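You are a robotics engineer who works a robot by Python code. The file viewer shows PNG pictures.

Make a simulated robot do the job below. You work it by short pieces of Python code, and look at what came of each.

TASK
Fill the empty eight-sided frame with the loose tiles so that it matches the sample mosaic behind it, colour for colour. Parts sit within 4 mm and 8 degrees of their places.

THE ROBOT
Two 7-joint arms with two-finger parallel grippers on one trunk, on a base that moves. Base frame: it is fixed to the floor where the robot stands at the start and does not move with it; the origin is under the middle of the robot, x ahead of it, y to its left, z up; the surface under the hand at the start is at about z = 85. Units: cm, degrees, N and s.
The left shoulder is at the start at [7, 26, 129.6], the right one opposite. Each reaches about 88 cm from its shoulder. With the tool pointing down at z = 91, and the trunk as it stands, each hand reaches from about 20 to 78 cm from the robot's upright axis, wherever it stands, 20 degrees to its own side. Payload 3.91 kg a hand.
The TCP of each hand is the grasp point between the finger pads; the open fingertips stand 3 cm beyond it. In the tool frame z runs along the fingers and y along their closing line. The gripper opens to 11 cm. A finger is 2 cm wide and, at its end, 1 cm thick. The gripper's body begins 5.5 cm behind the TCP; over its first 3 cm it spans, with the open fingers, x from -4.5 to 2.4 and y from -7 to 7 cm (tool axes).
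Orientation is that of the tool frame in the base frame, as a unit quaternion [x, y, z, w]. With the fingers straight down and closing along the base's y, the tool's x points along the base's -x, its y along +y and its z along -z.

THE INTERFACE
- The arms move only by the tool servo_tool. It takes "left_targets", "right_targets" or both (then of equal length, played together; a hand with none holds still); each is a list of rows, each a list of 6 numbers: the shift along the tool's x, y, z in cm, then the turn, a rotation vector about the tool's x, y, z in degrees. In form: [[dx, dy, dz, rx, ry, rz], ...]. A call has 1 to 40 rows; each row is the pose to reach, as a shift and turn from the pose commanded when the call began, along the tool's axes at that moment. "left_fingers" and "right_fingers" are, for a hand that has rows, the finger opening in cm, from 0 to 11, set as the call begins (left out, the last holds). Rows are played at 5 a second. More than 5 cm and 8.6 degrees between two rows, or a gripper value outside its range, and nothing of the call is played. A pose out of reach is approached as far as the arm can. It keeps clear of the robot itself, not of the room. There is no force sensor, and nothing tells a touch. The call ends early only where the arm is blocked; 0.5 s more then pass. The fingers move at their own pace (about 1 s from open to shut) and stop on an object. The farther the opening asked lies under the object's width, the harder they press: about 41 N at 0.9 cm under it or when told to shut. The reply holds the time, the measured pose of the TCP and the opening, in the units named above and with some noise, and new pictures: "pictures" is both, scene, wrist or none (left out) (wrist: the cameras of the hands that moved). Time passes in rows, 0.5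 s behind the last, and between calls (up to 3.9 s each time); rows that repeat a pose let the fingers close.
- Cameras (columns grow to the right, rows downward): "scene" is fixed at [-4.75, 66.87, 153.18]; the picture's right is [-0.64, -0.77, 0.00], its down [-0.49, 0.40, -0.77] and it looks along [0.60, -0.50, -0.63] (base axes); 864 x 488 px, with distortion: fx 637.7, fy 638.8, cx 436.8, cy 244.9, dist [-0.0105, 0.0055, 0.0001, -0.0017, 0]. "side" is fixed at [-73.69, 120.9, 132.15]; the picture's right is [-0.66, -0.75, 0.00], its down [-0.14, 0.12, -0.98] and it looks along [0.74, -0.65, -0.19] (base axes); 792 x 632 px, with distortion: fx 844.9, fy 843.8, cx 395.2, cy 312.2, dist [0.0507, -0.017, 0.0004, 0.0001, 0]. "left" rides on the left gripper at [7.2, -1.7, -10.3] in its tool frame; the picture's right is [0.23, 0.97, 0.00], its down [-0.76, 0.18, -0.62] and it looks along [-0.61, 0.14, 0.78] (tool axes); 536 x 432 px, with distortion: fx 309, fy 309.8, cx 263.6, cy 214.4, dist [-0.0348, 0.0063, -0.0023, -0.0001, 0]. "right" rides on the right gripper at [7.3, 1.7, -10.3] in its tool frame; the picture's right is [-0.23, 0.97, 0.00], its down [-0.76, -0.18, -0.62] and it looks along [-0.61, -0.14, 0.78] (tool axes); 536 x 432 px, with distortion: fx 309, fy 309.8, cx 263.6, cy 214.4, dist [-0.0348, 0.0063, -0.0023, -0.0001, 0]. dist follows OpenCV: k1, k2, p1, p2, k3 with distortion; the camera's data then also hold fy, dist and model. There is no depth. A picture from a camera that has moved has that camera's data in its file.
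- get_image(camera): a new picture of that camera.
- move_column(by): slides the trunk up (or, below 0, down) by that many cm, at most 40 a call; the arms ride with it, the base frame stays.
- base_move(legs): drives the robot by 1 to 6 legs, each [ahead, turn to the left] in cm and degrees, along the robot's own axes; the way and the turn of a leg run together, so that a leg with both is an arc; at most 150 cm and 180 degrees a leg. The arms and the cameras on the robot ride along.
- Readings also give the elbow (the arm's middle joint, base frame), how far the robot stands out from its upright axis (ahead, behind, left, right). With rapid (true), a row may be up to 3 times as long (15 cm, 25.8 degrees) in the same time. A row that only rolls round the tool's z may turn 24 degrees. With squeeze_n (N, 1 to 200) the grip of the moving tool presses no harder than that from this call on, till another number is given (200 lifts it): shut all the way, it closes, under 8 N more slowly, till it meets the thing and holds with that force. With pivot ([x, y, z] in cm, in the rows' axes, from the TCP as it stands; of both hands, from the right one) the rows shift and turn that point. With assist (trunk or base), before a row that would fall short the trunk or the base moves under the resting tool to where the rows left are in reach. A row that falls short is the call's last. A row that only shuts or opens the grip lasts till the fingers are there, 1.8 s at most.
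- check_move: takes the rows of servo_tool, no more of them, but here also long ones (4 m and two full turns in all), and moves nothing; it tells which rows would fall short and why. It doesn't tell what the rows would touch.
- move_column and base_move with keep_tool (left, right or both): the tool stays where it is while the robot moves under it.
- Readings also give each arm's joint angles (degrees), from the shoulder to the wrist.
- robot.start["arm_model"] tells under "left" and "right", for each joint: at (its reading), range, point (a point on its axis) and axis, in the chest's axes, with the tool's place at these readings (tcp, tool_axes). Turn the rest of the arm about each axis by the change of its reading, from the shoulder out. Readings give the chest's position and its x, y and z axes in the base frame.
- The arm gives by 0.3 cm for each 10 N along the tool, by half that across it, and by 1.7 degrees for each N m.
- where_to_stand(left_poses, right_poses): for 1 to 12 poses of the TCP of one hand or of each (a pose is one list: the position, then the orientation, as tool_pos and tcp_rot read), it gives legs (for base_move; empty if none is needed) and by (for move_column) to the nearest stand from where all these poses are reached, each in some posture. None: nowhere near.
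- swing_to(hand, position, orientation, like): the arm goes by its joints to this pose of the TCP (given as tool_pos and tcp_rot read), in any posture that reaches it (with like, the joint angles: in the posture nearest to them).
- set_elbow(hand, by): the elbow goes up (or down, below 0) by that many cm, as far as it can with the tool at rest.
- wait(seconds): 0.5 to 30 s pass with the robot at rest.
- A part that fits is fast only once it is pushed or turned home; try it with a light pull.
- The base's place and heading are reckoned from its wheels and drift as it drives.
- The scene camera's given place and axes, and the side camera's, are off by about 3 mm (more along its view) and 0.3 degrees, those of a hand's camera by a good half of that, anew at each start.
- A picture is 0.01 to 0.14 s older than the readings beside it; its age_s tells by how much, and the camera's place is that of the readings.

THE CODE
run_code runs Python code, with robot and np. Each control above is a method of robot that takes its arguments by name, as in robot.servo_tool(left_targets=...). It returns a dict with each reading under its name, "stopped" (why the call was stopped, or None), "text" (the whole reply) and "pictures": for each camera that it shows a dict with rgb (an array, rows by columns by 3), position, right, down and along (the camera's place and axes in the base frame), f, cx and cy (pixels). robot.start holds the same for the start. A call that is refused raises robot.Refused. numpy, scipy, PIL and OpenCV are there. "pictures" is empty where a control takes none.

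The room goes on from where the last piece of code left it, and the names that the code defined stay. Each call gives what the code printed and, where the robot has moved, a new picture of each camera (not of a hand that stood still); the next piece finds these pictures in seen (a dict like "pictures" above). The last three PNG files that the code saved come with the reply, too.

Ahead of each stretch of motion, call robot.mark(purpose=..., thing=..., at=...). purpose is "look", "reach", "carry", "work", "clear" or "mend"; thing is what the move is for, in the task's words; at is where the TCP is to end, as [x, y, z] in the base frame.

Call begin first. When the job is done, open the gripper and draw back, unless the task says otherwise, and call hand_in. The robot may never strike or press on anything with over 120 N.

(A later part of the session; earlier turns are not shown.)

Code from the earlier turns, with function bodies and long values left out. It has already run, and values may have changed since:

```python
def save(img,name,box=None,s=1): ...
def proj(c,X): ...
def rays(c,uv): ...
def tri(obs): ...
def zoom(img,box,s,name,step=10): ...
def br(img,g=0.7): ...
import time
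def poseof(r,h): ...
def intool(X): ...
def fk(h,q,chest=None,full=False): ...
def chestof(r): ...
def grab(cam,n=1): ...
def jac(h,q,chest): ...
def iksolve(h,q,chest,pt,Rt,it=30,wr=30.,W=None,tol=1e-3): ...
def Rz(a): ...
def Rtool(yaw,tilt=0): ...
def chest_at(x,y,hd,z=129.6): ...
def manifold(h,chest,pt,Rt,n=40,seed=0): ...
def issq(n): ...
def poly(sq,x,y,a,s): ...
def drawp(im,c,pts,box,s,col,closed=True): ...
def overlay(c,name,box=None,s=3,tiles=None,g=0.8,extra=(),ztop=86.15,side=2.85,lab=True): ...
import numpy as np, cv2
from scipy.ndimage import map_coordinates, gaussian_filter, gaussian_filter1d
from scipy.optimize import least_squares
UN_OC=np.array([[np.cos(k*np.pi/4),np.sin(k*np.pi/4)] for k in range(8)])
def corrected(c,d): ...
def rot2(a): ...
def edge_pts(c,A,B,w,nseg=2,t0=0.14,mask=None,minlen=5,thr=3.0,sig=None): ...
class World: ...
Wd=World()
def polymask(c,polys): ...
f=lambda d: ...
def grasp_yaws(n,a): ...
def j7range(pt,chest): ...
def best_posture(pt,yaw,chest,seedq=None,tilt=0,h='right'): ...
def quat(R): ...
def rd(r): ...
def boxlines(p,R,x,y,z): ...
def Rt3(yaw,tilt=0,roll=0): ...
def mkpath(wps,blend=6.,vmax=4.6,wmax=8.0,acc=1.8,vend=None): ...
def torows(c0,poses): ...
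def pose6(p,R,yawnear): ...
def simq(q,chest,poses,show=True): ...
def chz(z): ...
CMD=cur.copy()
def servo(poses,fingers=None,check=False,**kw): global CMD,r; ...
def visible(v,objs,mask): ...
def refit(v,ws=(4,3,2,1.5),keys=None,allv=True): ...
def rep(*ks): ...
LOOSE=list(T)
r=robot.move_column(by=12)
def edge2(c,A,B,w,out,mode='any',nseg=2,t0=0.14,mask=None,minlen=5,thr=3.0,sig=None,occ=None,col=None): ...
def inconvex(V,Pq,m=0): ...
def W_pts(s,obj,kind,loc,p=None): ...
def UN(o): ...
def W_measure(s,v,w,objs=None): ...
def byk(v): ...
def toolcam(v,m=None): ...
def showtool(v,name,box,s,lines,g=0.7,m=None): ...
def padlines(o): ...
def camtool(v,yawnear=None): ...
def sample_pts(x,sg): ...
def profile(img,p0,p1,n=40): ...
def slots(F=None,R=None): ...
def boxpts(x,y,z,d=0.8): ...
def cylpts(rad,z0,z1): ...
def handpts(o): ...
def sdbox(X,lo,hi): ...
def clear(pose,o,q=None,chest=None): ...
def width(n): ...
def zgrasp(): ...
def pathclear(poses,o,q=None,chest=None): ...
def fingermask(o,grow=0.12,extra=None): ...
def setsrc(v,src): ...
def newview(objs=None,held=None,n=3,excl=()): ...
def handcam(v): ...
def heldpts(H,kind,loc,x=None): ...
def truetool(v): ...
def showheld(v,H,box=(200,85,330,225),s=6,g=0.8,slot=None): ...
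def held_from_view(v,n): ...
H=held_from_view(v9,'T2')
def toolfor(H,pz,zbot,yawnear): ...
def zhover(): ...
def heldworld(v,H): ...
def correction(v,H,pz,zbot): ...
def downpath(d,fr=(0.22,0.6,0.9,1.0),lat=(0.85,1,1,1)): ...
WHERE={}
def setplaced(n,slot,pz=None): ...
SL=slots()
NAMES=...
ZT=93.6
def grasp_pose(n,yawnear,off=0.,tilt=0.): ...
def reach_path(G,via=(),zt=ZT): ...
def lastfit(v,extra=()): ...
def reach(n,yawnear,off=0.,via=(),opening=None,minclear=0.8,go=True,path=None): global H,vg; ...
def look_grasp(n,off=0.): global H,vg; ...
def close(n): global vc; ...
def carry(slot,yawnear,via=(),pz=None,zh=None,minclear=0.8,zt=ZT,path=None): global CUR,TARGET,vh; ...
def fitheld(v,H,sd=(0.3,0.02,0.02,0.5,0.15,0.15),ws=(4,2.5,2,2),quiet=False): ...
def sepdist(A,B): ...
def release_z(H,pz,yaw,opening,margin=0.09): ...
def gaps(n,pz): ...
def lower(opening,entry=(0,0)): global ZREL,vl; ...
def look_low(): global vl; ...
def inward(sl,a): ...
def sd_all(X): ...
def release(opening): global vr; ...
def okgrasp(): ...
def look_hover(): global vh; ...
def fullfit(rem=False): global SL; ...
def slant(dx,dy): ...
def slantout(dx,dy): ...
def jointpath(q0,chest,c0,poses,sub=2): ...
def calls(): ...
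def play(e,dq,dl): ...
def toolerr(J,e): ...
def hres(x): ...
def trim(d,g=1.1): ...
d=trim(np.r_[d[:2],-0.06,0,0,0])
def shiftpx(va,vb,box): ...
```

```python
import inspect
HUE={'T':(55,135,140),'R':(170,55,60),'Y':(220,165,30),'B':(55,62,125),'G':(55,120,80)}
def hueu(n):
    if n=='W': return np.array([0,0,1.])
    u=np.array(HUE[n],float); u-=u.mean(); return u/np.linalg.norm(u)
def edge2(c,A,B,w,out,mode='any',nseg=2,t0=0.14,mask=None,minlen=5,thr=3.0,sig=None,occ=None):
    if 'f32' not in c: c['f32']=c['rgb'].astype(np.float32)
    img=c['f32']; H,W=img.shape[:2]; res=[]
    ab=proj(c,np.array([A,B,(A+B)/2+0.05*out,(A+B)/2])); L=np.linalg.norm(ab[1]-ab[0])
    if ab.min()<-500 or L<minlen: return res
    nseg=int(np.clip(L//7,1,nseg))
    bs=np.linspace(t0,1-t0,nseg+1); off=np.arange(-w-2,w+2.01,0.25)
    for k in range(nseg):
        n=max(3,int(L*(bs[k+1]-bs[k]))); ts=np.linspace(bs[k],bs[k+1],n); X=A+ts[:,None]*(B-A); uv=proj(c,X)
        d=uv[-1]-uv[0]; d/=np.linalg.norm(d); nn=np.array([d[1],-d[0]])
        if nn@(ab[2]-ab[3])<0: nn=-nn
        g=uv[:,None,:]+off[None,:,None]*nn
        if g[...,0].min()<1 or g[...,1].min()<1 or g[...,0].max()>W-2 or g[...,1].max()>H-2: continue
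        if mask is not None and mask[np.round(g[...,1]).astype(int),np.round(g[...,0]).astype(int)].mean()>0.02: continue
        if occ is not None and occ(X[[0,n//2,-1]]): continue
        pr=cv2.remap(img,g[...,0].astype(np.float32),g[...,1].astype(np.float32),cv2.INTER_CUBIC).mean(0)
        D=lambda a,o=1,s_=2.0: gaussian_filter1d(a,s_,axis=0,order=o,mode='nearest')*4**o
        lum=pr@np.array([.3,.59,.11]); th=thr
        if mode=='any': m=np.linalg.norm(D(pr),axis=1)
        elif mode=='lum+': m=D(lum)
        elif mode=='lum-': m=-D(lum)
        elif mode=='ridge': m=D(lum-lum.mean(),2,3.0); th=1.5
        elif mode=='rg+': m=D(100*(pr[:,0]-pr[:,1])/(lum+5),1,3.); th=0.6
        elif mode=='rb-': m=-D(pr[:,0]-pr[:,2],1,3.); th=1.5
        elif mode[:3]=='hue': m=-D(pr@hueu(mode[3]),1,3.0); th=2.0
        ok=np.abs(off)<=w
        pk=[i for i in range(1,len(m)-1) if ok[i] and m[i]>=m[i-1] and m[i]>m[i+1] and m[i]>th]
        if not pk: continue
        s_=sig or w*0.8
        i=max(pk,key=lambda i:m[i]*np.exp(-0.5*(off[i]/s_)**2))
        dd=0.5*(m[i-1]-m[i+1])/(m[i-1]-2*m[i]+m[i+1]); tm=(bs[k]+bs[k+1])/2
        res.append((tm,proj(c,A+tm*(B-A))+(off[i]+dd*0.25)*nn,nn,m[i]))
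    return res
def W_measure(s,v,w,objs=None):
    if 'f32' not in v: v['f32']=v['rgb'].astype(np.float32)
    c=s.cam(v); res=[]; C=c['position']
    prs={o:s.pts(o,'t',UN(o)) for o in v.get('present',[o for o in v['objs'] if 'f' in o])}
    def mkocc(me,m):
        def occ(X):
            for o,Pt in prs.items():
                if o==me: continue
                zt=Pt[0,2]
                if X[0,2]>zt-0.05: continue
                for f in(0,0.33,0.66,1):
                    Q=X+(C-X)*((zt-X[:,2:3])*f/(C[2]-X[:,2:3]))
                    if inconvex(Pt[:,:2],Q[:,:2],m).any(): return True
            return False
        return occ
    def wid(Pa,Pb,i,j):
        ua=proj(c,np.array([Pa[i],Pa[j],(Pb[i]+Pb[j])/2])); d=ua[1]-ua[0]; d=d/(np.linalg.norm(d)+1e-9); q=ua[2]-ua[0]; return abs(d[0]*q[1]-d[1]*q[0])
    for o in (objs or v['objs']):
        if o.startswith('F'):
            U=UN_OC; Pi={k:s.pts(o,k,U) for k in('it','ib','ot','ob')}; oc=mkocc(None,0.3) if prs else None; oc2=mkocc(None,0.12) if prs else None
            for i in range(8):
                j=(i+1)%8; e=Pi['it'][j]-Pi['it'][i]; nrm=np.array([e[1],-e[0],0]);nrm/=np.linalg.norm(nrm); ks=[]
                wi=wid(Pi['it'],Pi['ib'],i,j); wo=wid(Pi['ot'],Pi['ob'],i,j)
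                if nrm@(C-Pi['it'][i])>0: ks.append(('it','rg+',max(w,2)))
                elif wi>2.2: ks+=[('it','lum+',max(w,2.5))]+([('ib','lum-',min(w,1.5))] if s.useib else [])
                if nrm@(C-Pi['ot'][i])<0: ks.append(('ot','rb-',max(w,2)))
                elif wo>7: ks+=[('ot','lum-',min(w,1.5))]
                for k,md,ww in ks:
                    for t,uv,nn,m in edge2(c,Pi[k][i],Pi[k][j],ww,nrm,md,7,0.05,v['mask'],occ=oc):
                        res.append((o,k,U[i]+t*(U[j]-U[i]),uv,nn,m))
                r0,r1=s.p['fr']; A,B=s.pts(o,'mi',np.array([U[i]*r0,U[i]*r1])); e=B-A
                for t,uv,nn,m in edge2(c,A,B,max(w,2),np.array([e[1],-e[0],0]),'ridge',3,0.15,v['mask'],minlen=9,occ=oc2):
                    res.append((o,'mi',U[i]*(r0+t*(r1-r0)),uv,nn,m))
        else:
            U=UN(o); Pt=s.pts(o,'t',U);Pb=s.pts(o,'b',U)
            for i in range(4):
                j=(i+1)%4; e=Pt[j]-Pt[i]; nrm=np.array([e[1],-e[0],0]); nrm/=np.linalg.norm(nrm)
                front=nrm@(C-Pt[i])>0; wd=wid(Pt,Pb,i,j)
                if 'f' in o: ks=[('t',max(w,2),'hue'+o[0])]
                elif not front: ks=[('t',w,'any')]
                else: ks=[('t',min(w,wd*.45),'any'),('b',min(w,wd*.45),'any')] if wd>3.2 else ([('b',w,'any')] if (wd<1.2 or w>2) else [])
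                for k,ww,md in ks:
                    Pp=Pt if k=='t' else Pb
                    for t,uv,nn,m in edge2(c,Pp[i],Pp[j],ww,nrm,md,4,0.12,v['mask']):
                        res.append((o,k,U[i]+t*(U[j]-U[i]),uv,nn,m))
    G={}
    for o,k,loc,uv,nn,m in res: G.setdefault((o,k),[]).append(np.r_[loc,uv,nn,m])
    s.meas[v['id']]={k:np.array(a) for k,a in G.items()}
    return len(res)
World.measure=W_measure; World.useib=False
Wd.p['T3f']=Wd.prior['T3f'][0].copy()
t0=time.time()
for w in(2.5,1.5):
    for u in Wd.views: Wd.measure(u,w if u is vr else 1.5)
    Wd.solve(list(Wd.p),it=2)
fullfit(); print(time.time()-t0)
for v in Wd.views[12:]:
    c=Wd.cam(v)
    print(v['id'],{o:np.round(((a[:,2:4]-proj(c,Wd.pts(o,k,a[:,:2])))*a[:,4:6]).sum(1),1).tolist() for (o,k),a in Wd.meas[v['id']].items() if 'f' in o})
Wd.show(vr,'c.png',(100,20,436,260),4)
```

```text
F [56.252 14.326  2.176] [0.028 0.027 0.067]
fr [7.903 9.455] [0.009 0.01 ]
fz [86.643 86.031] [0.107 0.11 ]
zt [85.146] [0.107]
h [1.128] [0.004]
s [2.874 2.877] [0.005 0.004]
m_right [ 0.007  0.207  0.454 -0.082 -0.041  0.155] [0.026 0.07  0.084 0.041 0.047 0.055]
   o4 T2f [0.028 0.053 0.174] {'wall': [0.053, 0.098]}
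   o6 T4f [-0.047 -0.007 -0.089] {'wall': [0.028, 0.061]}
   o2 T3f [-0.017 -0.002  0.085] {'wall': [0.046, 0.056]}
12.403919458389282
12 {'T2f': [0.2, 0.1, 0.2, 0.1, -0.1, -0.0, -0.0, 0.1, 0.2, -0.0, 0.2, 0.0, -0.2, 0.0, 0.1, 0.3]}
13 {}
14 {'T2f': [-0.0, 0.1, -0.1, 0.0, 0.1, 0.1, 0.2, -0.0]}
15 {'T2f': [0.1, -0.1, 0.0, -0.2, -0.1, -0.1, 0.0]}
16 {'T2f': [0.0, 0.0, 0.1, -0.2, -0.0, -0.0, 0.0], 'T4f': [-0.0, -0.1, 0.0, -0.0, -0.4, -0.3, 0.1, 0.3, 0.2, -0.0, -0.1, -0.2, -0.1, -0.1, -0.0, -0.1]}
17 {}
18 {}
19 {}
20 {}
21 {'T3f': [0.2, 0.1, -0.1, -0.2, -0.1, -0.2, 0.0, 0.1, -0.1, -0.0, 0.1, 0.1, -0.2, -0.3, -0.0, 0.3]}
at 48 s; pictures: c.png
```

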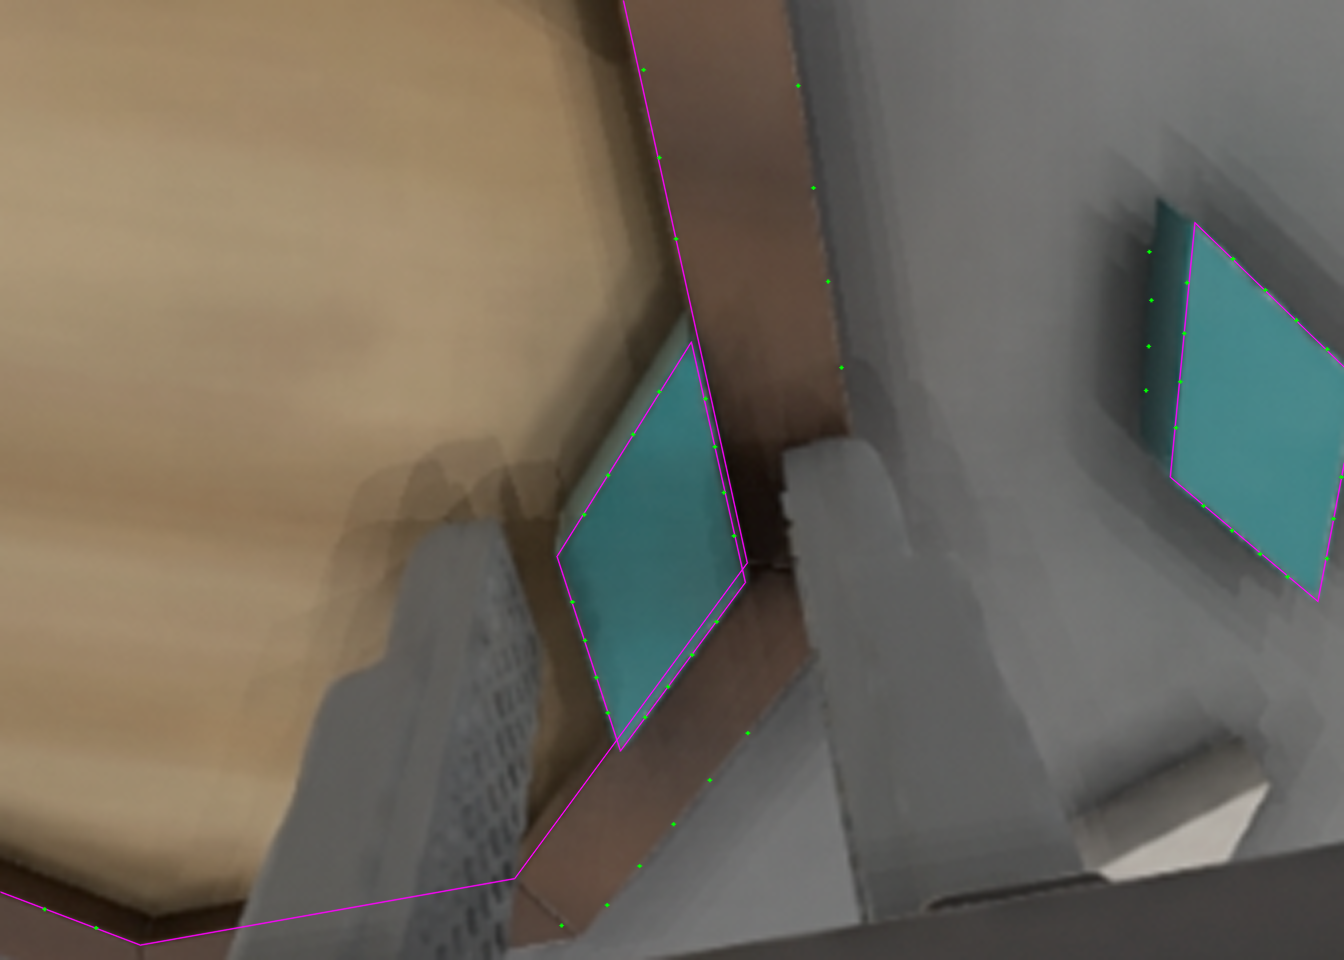

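```python
_solve=World.solve
def W_solve(s,keys,views=None,it=4,spx=0.35):
    ks=set(keys); views=[v for v in (views if views is not None else s.views) if ks&s.deps(v)]
    return _solve(s,keys,views,it,spx)
World.solve=W_solve
def carry(slot,yawnear,via=(),pz=None,zh=None,minclear=0.8,zt=ZT,path=None):
    global vh,TARGET,CUR
    n=H['n']; assert SL[slot][0]==n[0] and slot not in WHERE
    TARGET=np.array(SL[slot][1] if pz is None else pz); CUR=slot
    hv=toolfor(H,TARGET,zh or zhover(),yawnear); assert abs(hv[3]-yawnear)<12,hv
    hv=hv-HBIAS
    wp=[CMD]+([np.r_[CMD[:2],zt,CMD[3:]]] if CMD[2]<zt-0.8 else [])+[np.r_[w,[0]*(6-len(w))] for w in via]+[np.r_[hv[:2],ZT+0.5,hv[3:]],hv]
    bl=[2.6]+[5]*(len(wp)-4)+[1.2] if len(wp)>3 else [1.2]
    p=mkpath(wp,blend=bl,acc=1.7,vend=0.4) if path is None else path(hv)
    c_,mg,Q=pathclear(p,width(n)); assert c_>minclear and mg>1.5,'path'
    robot.mark(purpose='carry',thing=NAMES[n[0]],at=(hv[:3]-[0,0,1.4]).round(1).tolist())
    servo(p,check=True); assert r['stopped'] is None
    if n in LOOSE: LOOSE.remove(n)
    look_hover()
HBIAS=np.array([-0.05,0.07,0.06,0.1,0,0])
reach('T1',21)
if okgrasp(): close('T1'); carry('o0',70)
```

```text
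rows 8 clear 3.0 flask @6 margins [98. 42. 37. 50. 18. 95. 22.] ikerr 0.00 qend [  67.   19. -109.   86.  -62.  -20.  146.]
t 49.8 stopped None n 8 meas [53.33 27.63 89.06 20.28  0.17  0.32] err [-0.01 -0.03  0.17 -0.05  0.17  0.32] open 3.14 
   q [67.9, 18.9, -109.8, 85.8, -61.6, -19.0, 146.9] elbow [51.86, 7.22, 127.08] chest z 141.66
view 22 n 53 res 0.42 vcorr [ 0.07  0.    0.12  0.01 -0.05 -0.01]
true-cmd [0.05 0.04 0.08]
tile in hand before closing [-0.051  0.082 -2.695] angle 22.77 tilt [ 0.38 -0.18]
depth 0.31 OK
t 50.3 stopped None n 1 meas [53.33 27.68 89.05 20.28  0.17  0.32] err [-0.01  0.02  0.16 -0.05  0.17  0.32] open 1.96 
   q [67.8, 18.8, -109.8, 85.8, -61.6, -19.0, 146.9] elbow [51.97, 7.48, 126.8] chest z 141.66
held [-0.09  -0.003 -2.687 21.807  0.027 -0.199] n 14 rms 0.41
rows 15 clear 1.7 backwall @12 margins [90. 43. 27. 51. 19. 96. 22.] ikerr 0.00 qend [  77.   31. -120.   78.  -52.   -4.   80.]
t 53.6 stopped None n 15 meas [62.92 14.54 91.28 70.05  0.09 -0.07] err [-0.15 -0.06  0.02 -0.22  0.09 -0.07] open 1.96 
   q [76.8, 31.0, -119.7, 77.9, -52.2, -4.0, 79.8] elbow [52.34, -0.68, 132.42] chest z 141.68
view 23 n 40 res 0.14 vcorr [-0.02  0.04  0.01 -0.05 -0.21  0.09]
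held [-0.107 -0.009 -2.685 21.693  0.032 -0.202] n 14 rms 0.45
in-hand change [-0.017 -0.005  0.002 -0.114]
true-cmd [-0.07 -0.05  0.04]
tile [62.982 14.464 87.489 91.559] tilt [-0.13 -0.1 ] -> d [ 0.011  0.118 -1.457  0.617]
at 54 s; pictures: scene, right, side, a.png, b.png
```

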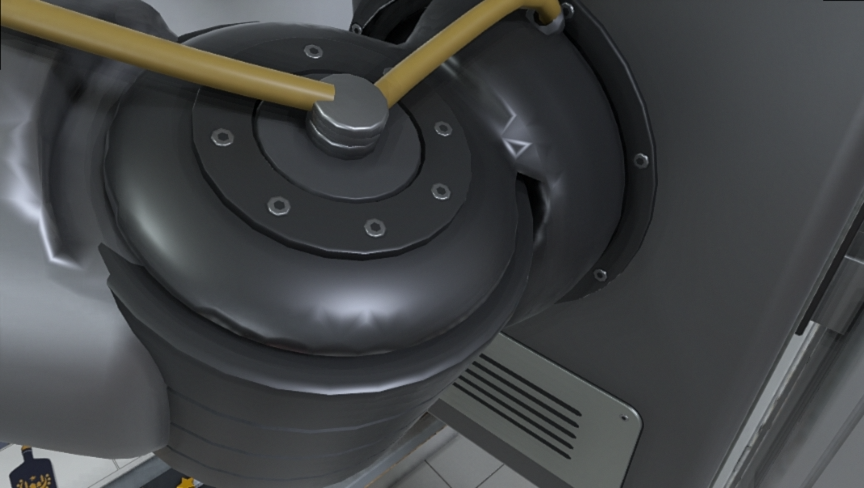

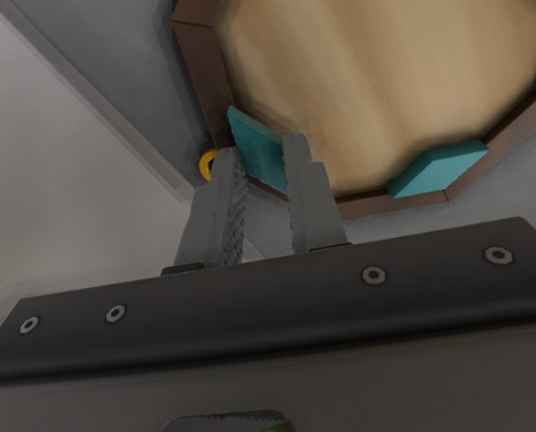

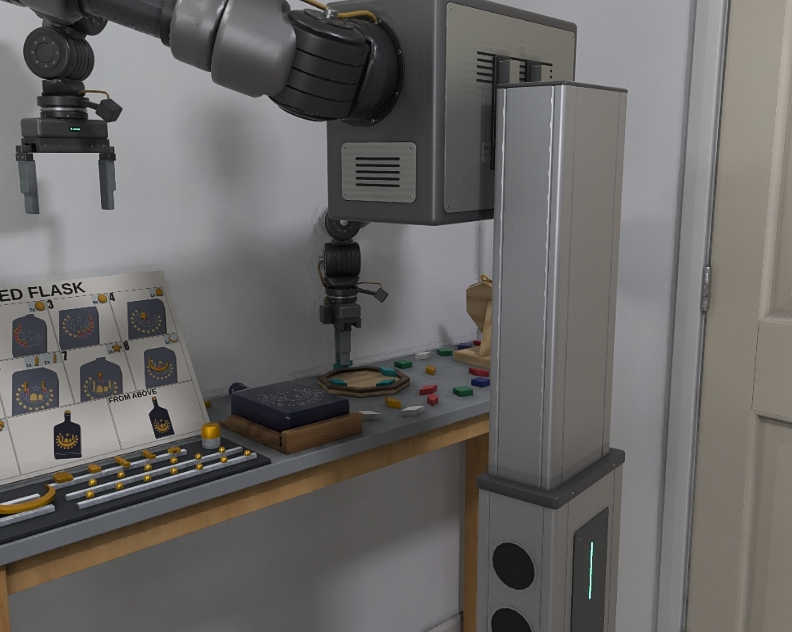

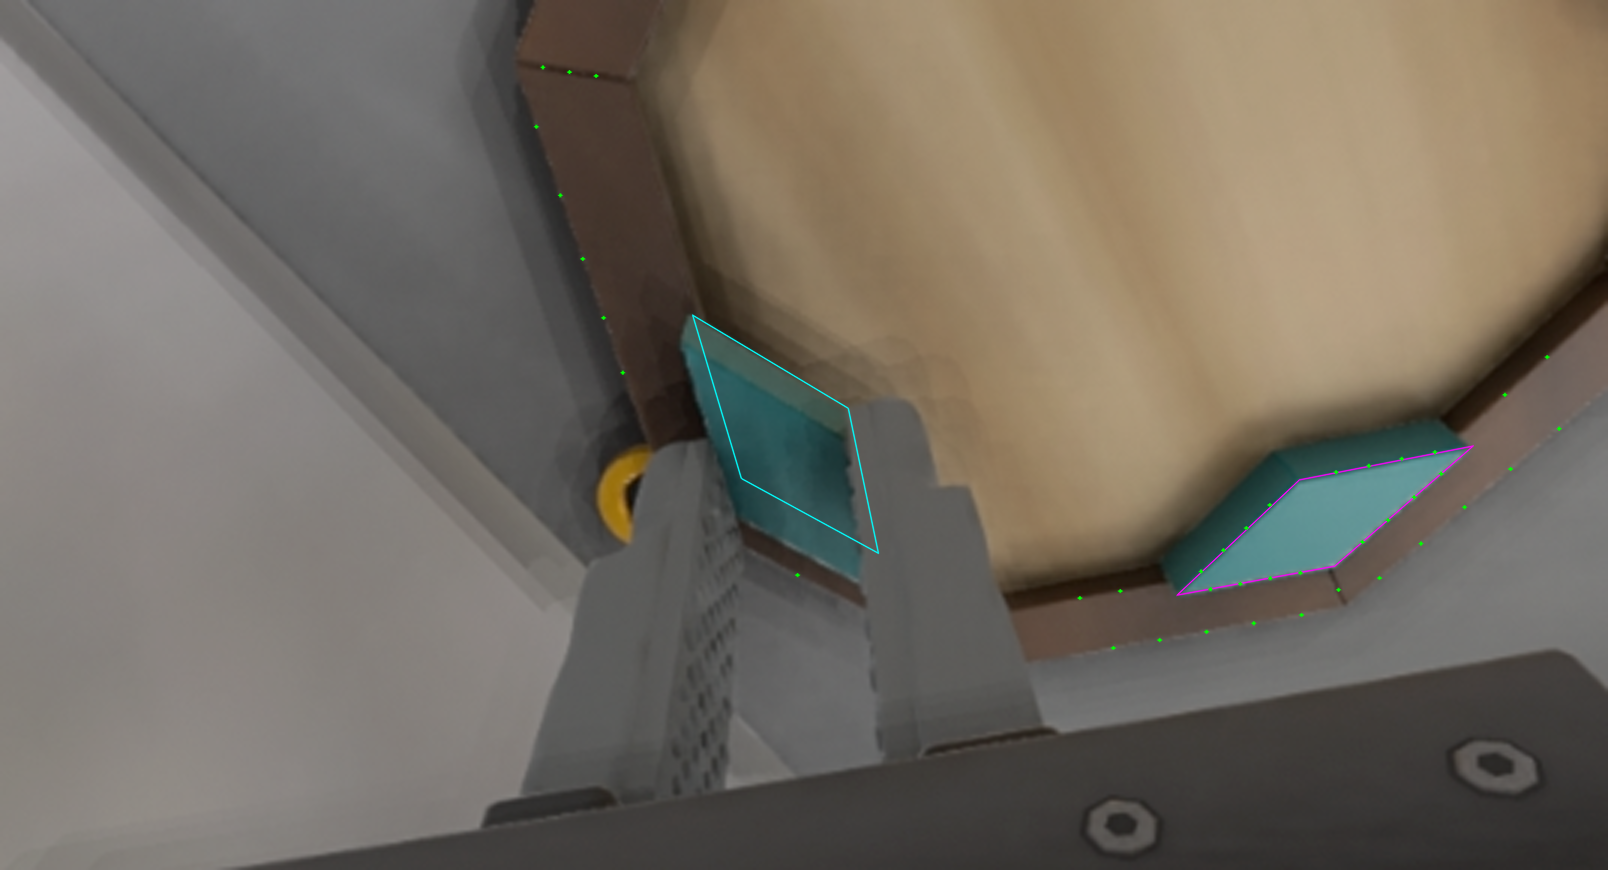

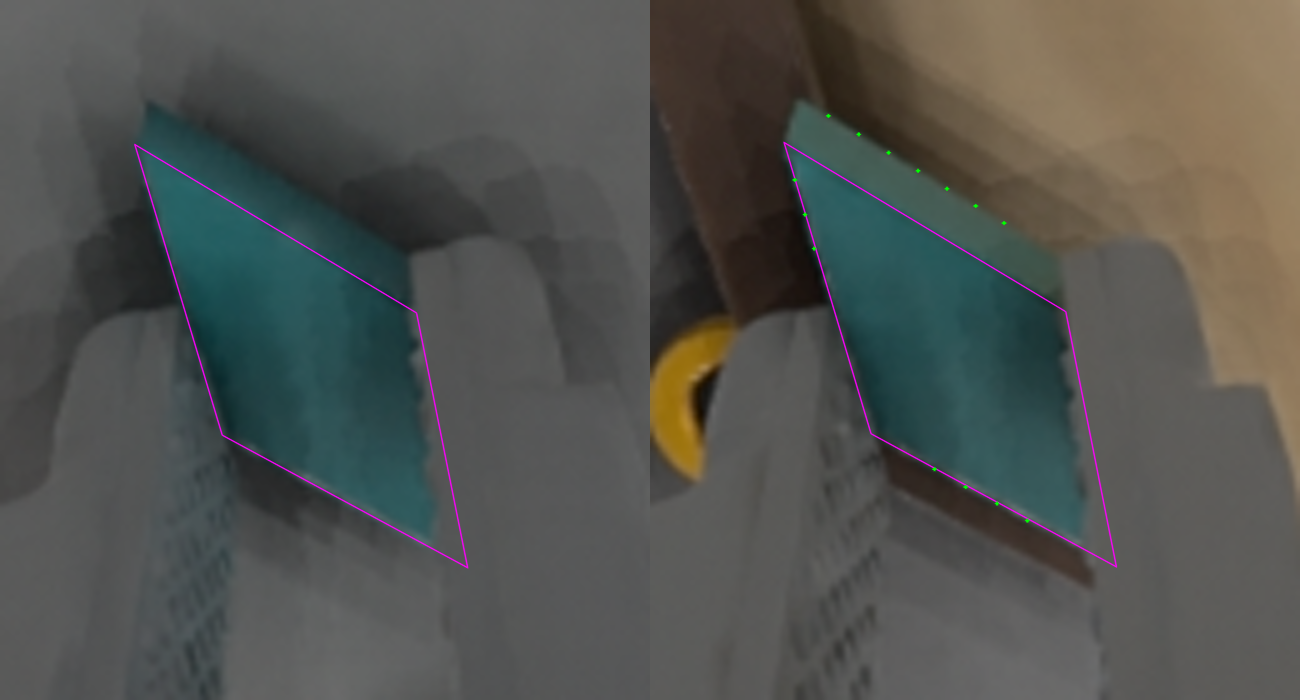

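```python
def fitheld(v,H,sd=(0.3,0.02,0.02,0.5,0.15,0.15),ws=(4,2.5,2,2),quiet=False,bottom=True):
    c=handcam(v); c.pop('f32',None); U=UN(H['n']); mu=np.array(H['mu']); x=mu.copy(); C=c['position']
    o=v['rd']['right_opening']; m=np.zeros((432,536),np.uint8); ct=toolcam(v)
    for sg in(1,-1):
        X=np.array([[a,sg*b,cc] for a in(-1,1) for b in(o/2,o/2+1.2) for cc in(-4,3)]); cv2.fillConvexPoly(m,cv2.convexHull(np.round(proj(ct,X)).astype(np.int32)),1)
    m=m>0
    for w in ws:
        Pt=heldpts(H,'t',U,x);Pb=heldpts(H,'b',U,x); M=[]
        for i in range(4):
            j=(i+1)%4; e=Pt[j]-Pt[i]; nrm=np.array([e[1],-e[0],0]); nrm/=np.linalg.norm(nrm); front=nrm@(C-Pt[i])>0; side=abs(nrm[1])>0.95
            ks=[('t','hue'+H['n'][0],0.6 if (side or front) else 0.35,min(w,2.5) if front else w)]
            if front and not side and bottom: ks.append(('b','any',0.7,min(w,2.5)))
            for k,md,sg,ww in ks:
                Pp=Pt if k=='t' else Pb
                for t,uv,nn,mm in edge2(c,Pp[i],Pp[j],ww,nrm,md,8,0.06,m): M.append((k,U[i]+t*(U[j]-U[i]),uv,nn,sg))
        def f(x):
            rr=np.array([(proj(c,heldpts(H,k,[loc],x))[0]-uv)@nn/sg for k,loc,uv,nn,sg in M])
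            return np.r_[np.sign(rr)*np.sqrt(4*np.log1p(rr**2/4)),(x-mu)/np.array(sd)]
        x=least_squares(f,x).x
    H['x']=x; H['M']=M; H['res']=f(x)[:-6]
    if not quiet: print('held',np.array2string(x,precision=3),'n',len(M),'rms %.2f'%np.sqrt((H['res']**2).mean()))
    return x
xa=fitheld(vc,H).copy(); xb=fitheld(vh,H).copy(); H['x']=(xa+xb)/2; H['x'][0]=(xa[0]+xb[0]+H['mu'][0])/3; print(H['x'])
d=lower(3.2,inward('o0',0.06))
```

```text
held [-0.102  0.01  -2.696 22.085 -0.018 -0.218] n 21 rms 0.35
held [-0.11   0.001 -2.692 21.954  0.002 -0.213] n 21 rms 0.21
[-0.09  0.01 -2.69 22.02 -0.01 -0.22]
drop -0.02
tile [62.97  14.464 87.481 91.829] tilt [-0.17 -0.1 ] -> d [ 0.023  0.119 -1.469  0.347]
t 54.7 stopped None n 4 meas [63.07 14.79 89.92 70.62  0.09 -0.07] err [-0.02  0.07  0.13  0.01  0.09 -0.07] open 1.96 
   q [75.1, 29.7, -119.8, 75.1, -51.0, -3.6, 78.3] elbow [52.38, 0.14, 131.38] chest z 141.65
view 24 n 38 res 0.11 vcorr [ 0.1  -0.06  0.03  0.05 -0.14  0.19]
true-cmd [-0.11  0.09  0.06]
tile [62.945 14.722 86.033 92.371] tilt [ 0.05 -0.11] -> d [ 0.048 -0.139 -0.022 -0.195]
gaps {'wall': [0.036, 0.137]}
at 55 s; pictures: scene, right, side, a.png, b.png
```

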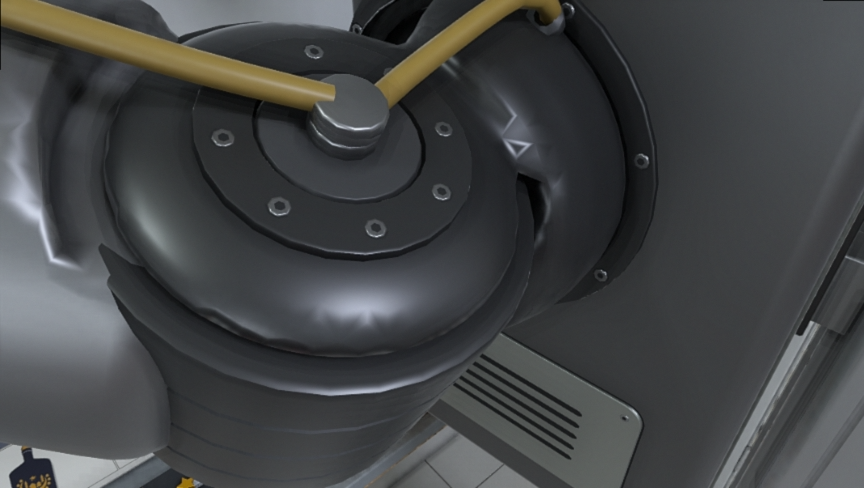

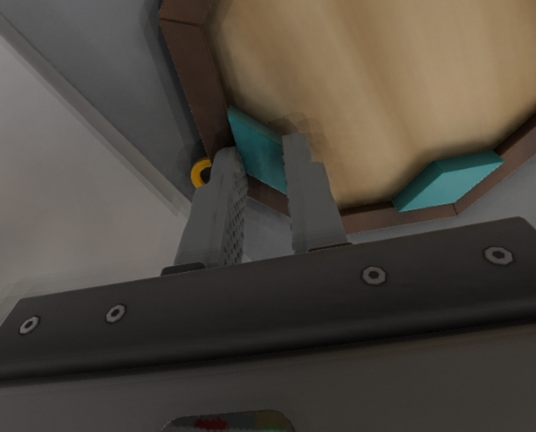

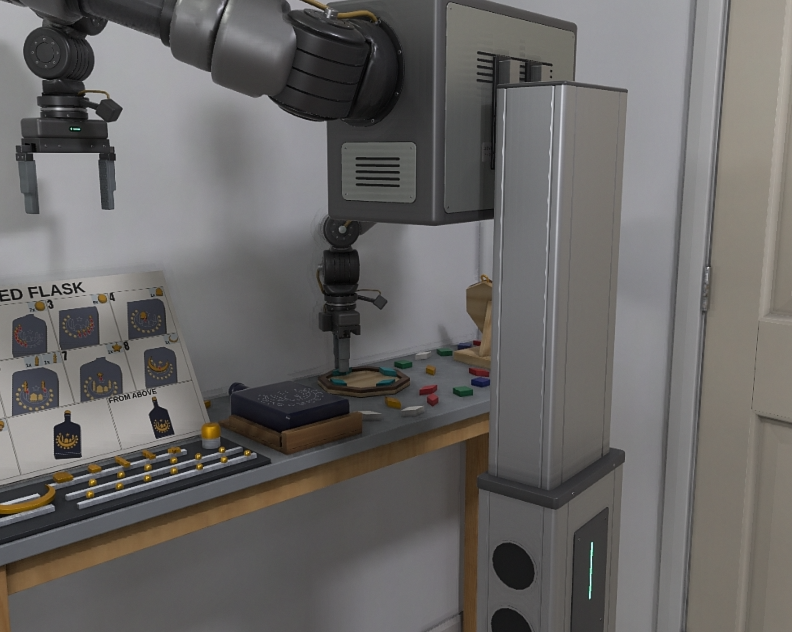

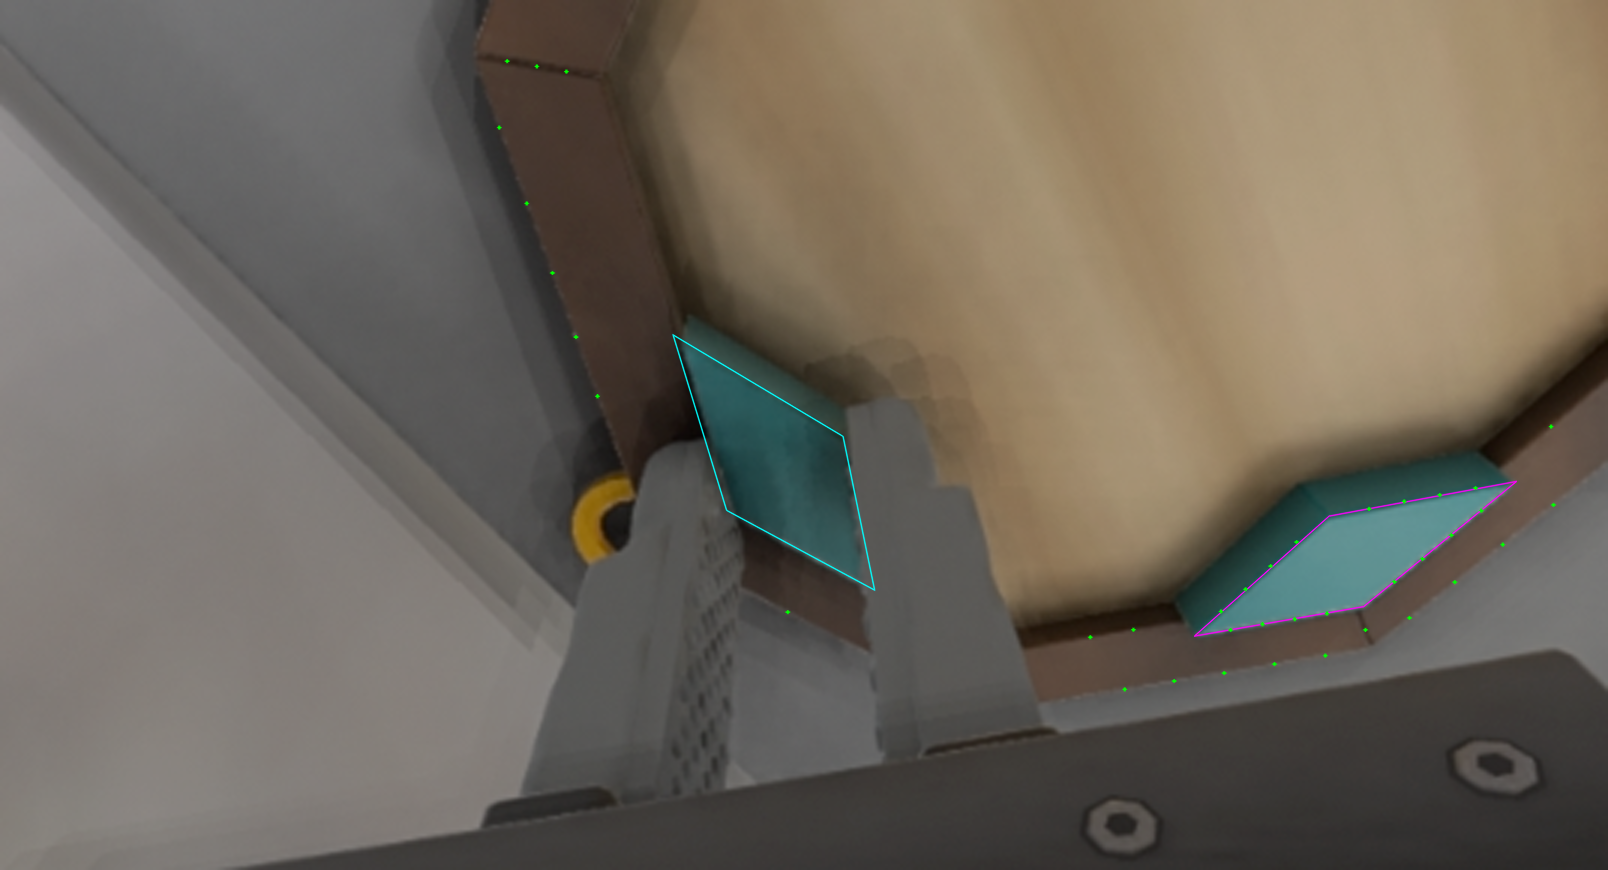

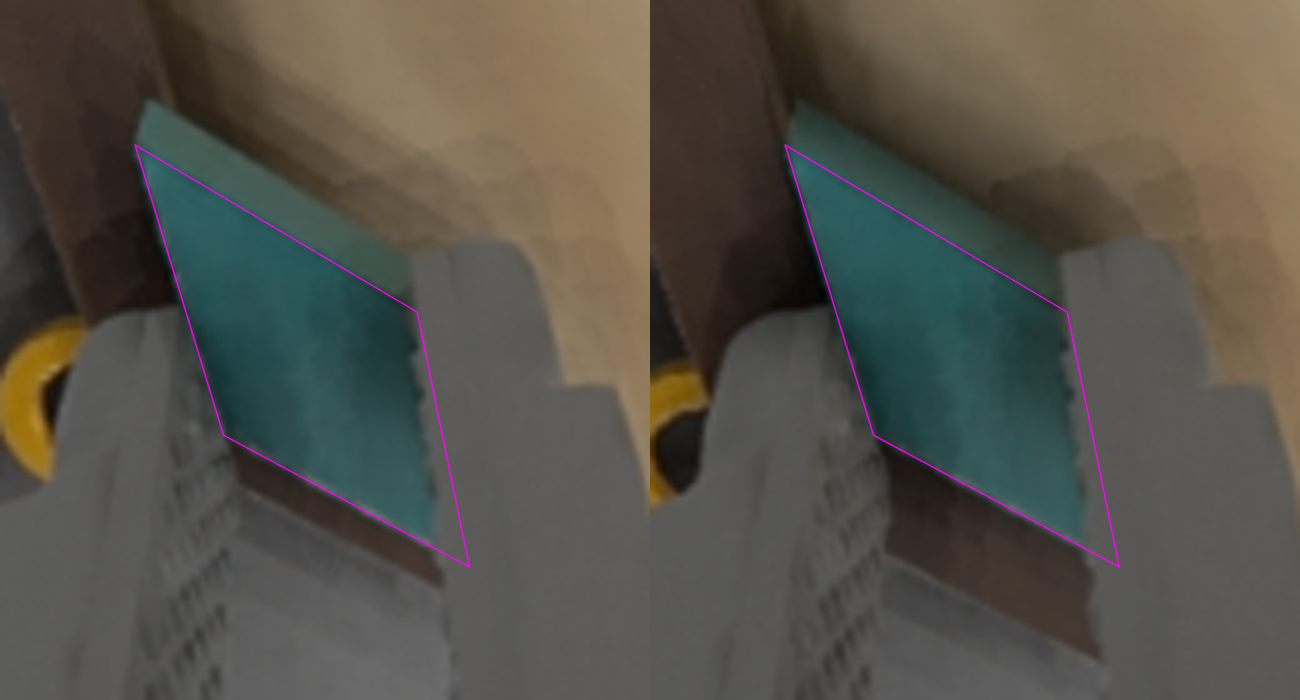

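```python
dd=np.array([0.05,-0.16,0.06,-0.2,0,0])
servo([CMD+dd*[.5,.5,1,.5,0,0],CMD+dd,CMD+dd]); d=look_low()
```

```text
t 55.4 stopped None n 3 meas [63.04 14.74 89.84 70.53  0.07  0.09] err [-0.1   0.18 -0.01  0.11  0.07  0.09] open 1.96 
   q [75.1, 30.0, -119.8, 75.2, -50.9, -3.8, 78.2] elbow [52.33, 0.11, 131.47] chest z 141.65
view 25 n 38 res 0.15 vcorr [ 0.   -0.04 -0.05  0.07 -0.17  0.13]
true-cmd [-0.11  0.11 -0.01]
tile [62.999 14.576 86.025 92.303] tilt [-0.15 -0.01] -> d [-0.006  0.006 -0.014 -0.127]
gaps {'wall': [0.038, 0.048]}
at 55 s; pictures: scene, side, a.png, b.png
```

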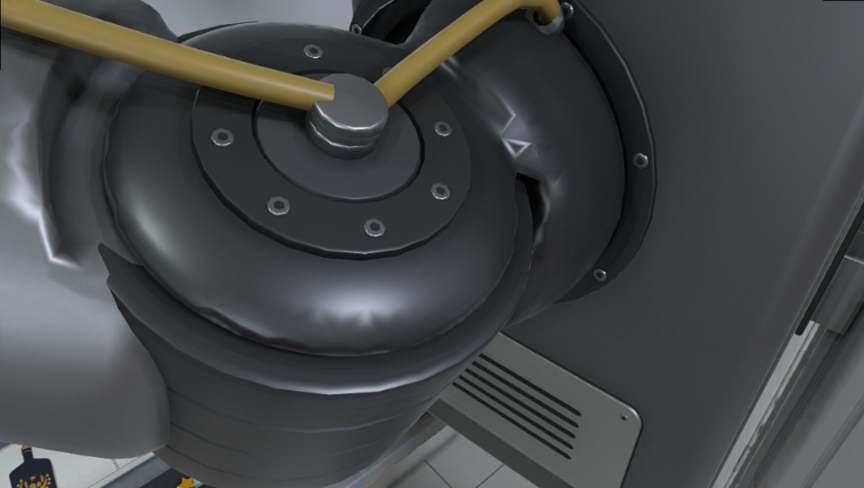

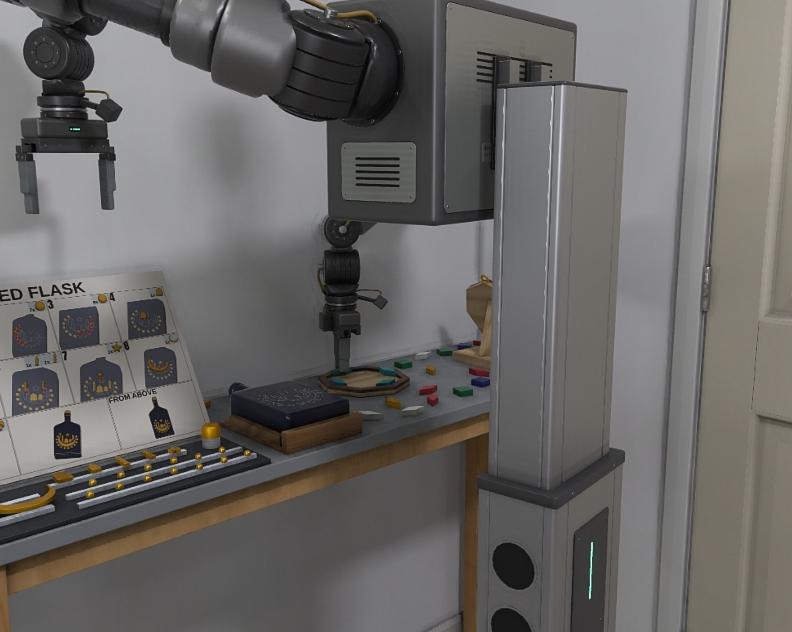

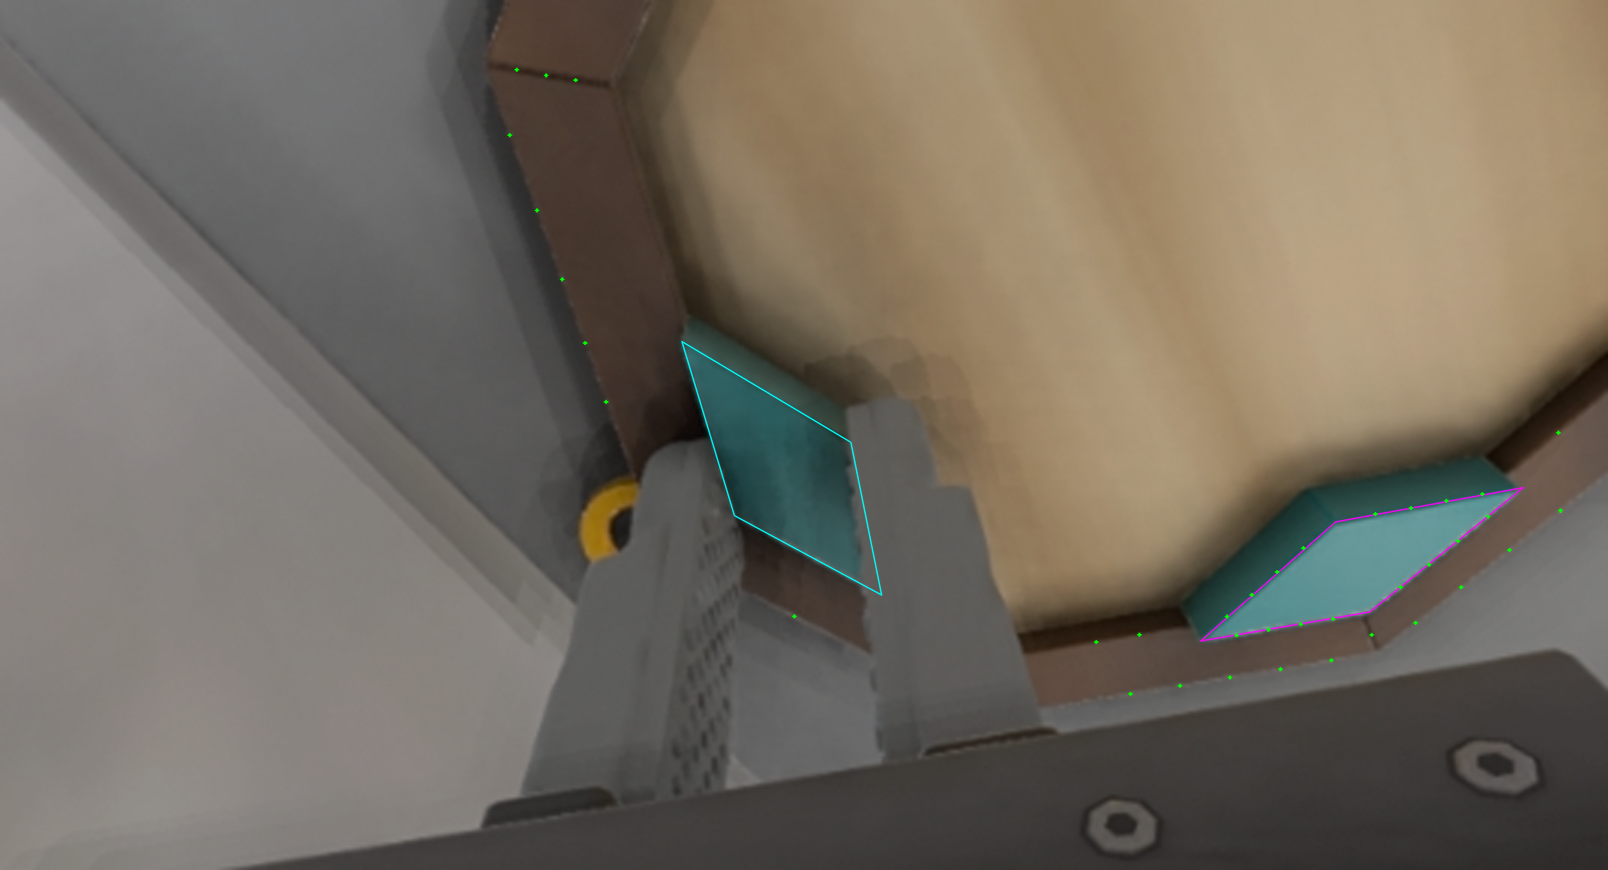

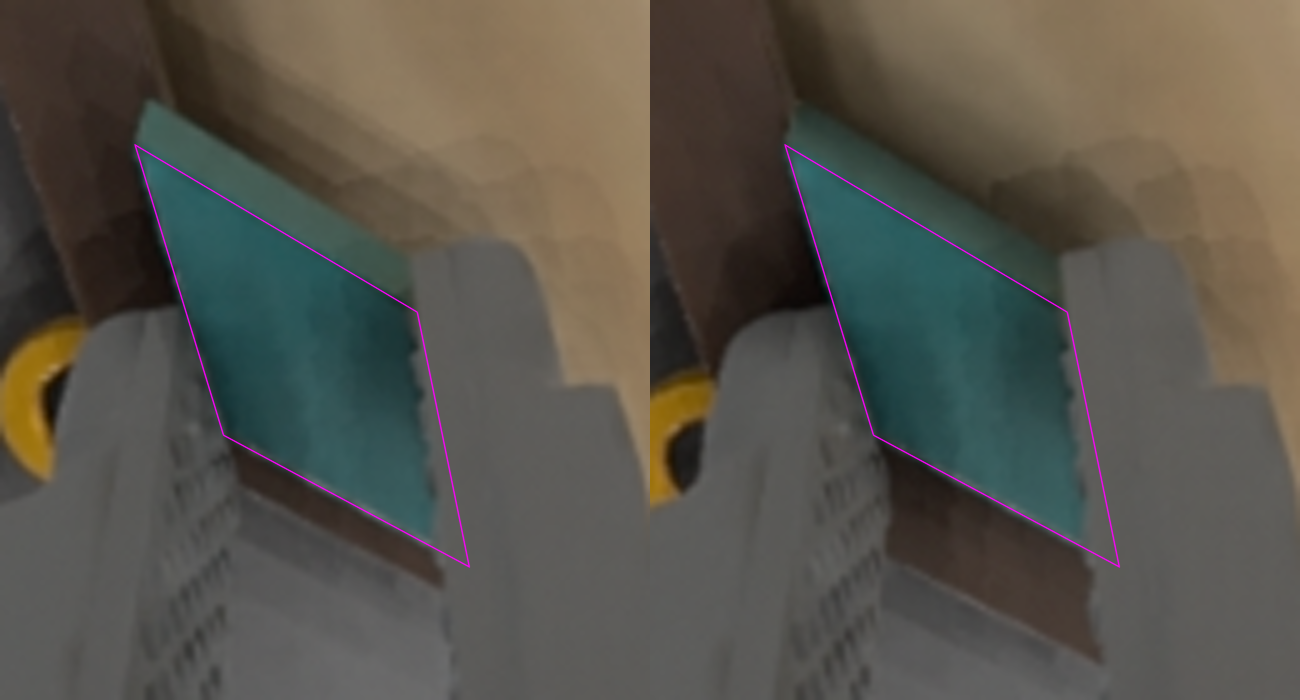

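```python
release(3.2)
LBIAS=np.array([-0.09,0.09,0.04,0.1,0,0]); HBIAS=LBIAS.copy(); BIAS=np.array([-0.02,0.06,0.03,0.05,0,0])
def lower(opening,entry=(0,0)):
    global vl,ZREL
    ZREL=release_z(H,TARGET,CMD[3],opening); print('drop %.2f'%(ZREL-Wd.p['fz'][1]))
    goal=toolfor(H,TARGET,ZREL,CMD[3])-LBIAS; d=goal-CMD; dv=correction(vh,H,TARGET,ZREL); print('ff',d[:4],'vs seen',dv[:4])
    assert np.abs(d-dv)[:3].max()<0.25
    p=downpath(d); e=np.r_[entry,0,0,0,0]; p[0]+=e; p[1]+=e; p[2]+=0.4*e
    servo(np.r_[p,p[-1:]]); assert r['stopped'] is None
    return look_low()
def cycle(n,gy,slot,py,op=3.2,ent=0.08):
    reach(n,gy)
    assert okgrasp()
    close(n); carry(slot,py)
    assert np.abs(H['x1']-H['x0'])[:3].max()<0.08
    return lower(op,inward(slot,ent) if slot[0]=='o' else (0,0))
d=cycle('R2',72,'o1',115)
```

```text
t 56.2 stopped None n 1 meas [63.04 14.74 89.83 70.53  0.07  0.09] err [-0.1   0.18 -0.02  0.11  0.07  0.09] open 3.15 
   q [75.0, 29.9, -119.8, 75.1, -50.9, -3.7, 78.2] elbow [52.28, 0.29, 131.24] chest z 141.65
view 26 n 54 res 0.1 vcorr [-0.   -0.04 -0.04  0.07 -0.17  0.13]
placed T1f o0 moved at release [-0.014 -0.014 -0.032] off slot [-0.007 -0.02   0.096] {'wall': [0.048, 0.066]}
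rows 11 clear 1.7 backwall @0 margins [91. 54. 23. 25. 30. 83. 79.] ikerr 0.00 qend [  68.   48. -124.  114.  -46.  -32.   87.]
t 58.9 stopped None n 11 meas [43.26  8.42 88.93 72.02 -0.21  0.29] err [ 0.06  0.04  0.03 -0.33 -0.21  0.29] open 3.15 
   q [68.4, 47.5, -124.9, 114.0, -45.9, -32.6, 87.1] elbow [46.38, -10.71, 129.86] chest z 141.54
view 27 n 80 res 0.28 vcorr [ 0.03 -0.07  0.01 -0.1   0.12  0.04]
true-cmd [-0.01  0.04 -0.01]
tile in hand before closing [ 0.007  0.027 -2.615] angle 22.90 tilt [0.2  0.26]
depth 0.38 OK
t 59.4 stopped None n 1 meas [43.29  8.43 88.91 72.59 -0.05  0.32] err [ 0.09  0.05  0.01  0.25 -0.05  0.32] open 1.96 
   q [68.4, 47.4, -124.9, 113.9, -45.8, -32.5, 86.6] elbow [46.38, -10.71, 129.86] chest z 141.54
held [-0.018  0.013 -2.621 22.579 -0.034  0.24 ] n 21 rms 0.46
rows 14 clear 3.7 backwall @11 margins [88. 49. 22. 25. 30. 83. 81.] ikerr 0.00 qend [  79.   26. -124.   82.  -50.   -5.   44.]
t 62.5 stopped None n 14 meas [ 61.04  19.3   91.29 114.75   0.07   0.32] err [0.11 0.09 0.07 0.25 0.07 0.32] open 1.95 
   q [78.1, 25.5, -123.3, 81.1, -50.5, -5.3, 43.6] elbow [53.49, 3.16, 133.12] chest z 142.09
view 28 n 48 res 0.16 vcorr [ 0.09 -0.   -0.04  0.09 -0.08  0.18]
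held [-0.018  0.007 -2.618 22.504 -0.003  0.265] n 14 rms 0.15
in-hand change [-0.    -0.006  0.003 -0.075]
true-cmd [0.05 0.04 0.09]
tile [ 60.992  19.222  87.563 137.048] tilt [-0.36  0.27] -> d [-0.155  0.052 -1.532  0.128]
drop -0.02
tile [ 60.992  19.222  87.563 137.048] tilt [-0.36  0.27] -> d [-0.155  0.052 -1.552  0.128]
ff [ 0.   -0.01 -1.5   0.04] vs seen [-0.15  0.05 -1.55  0.13]
t 63.6 stopped None n 5 meas [ 60.82  19.36  89.82 114.91  -0.1   -0.06] err [-0.11  0.16  0.1   0.37 -0.1  -0.06] open 1.95 
   q [76.2, 24.6, -123.4, 78.5, -49.5, -5.1, 42.4] elbow [52.87, 3.49, 131.95] chest z 142.09
view 29 n 44 res 0.22 vcorr [ 0.04 -0.06 -0.03  0.18 -0.15  0.13]
true-cmd [-0.11  0.07  0.06]
tile [ 60.822  19.237  86.036 137.189] tilt [-0.12  0.39] -> d [ 0.015  0.037 -0.025 -0.014]
gaps {'o2': np.float64(0.21), 'o0': np.float64(0.183), 'wall': [0.08, 0.092]}
at 64 s; pictures: scene, right, side, c.png, a.png, b.png
```

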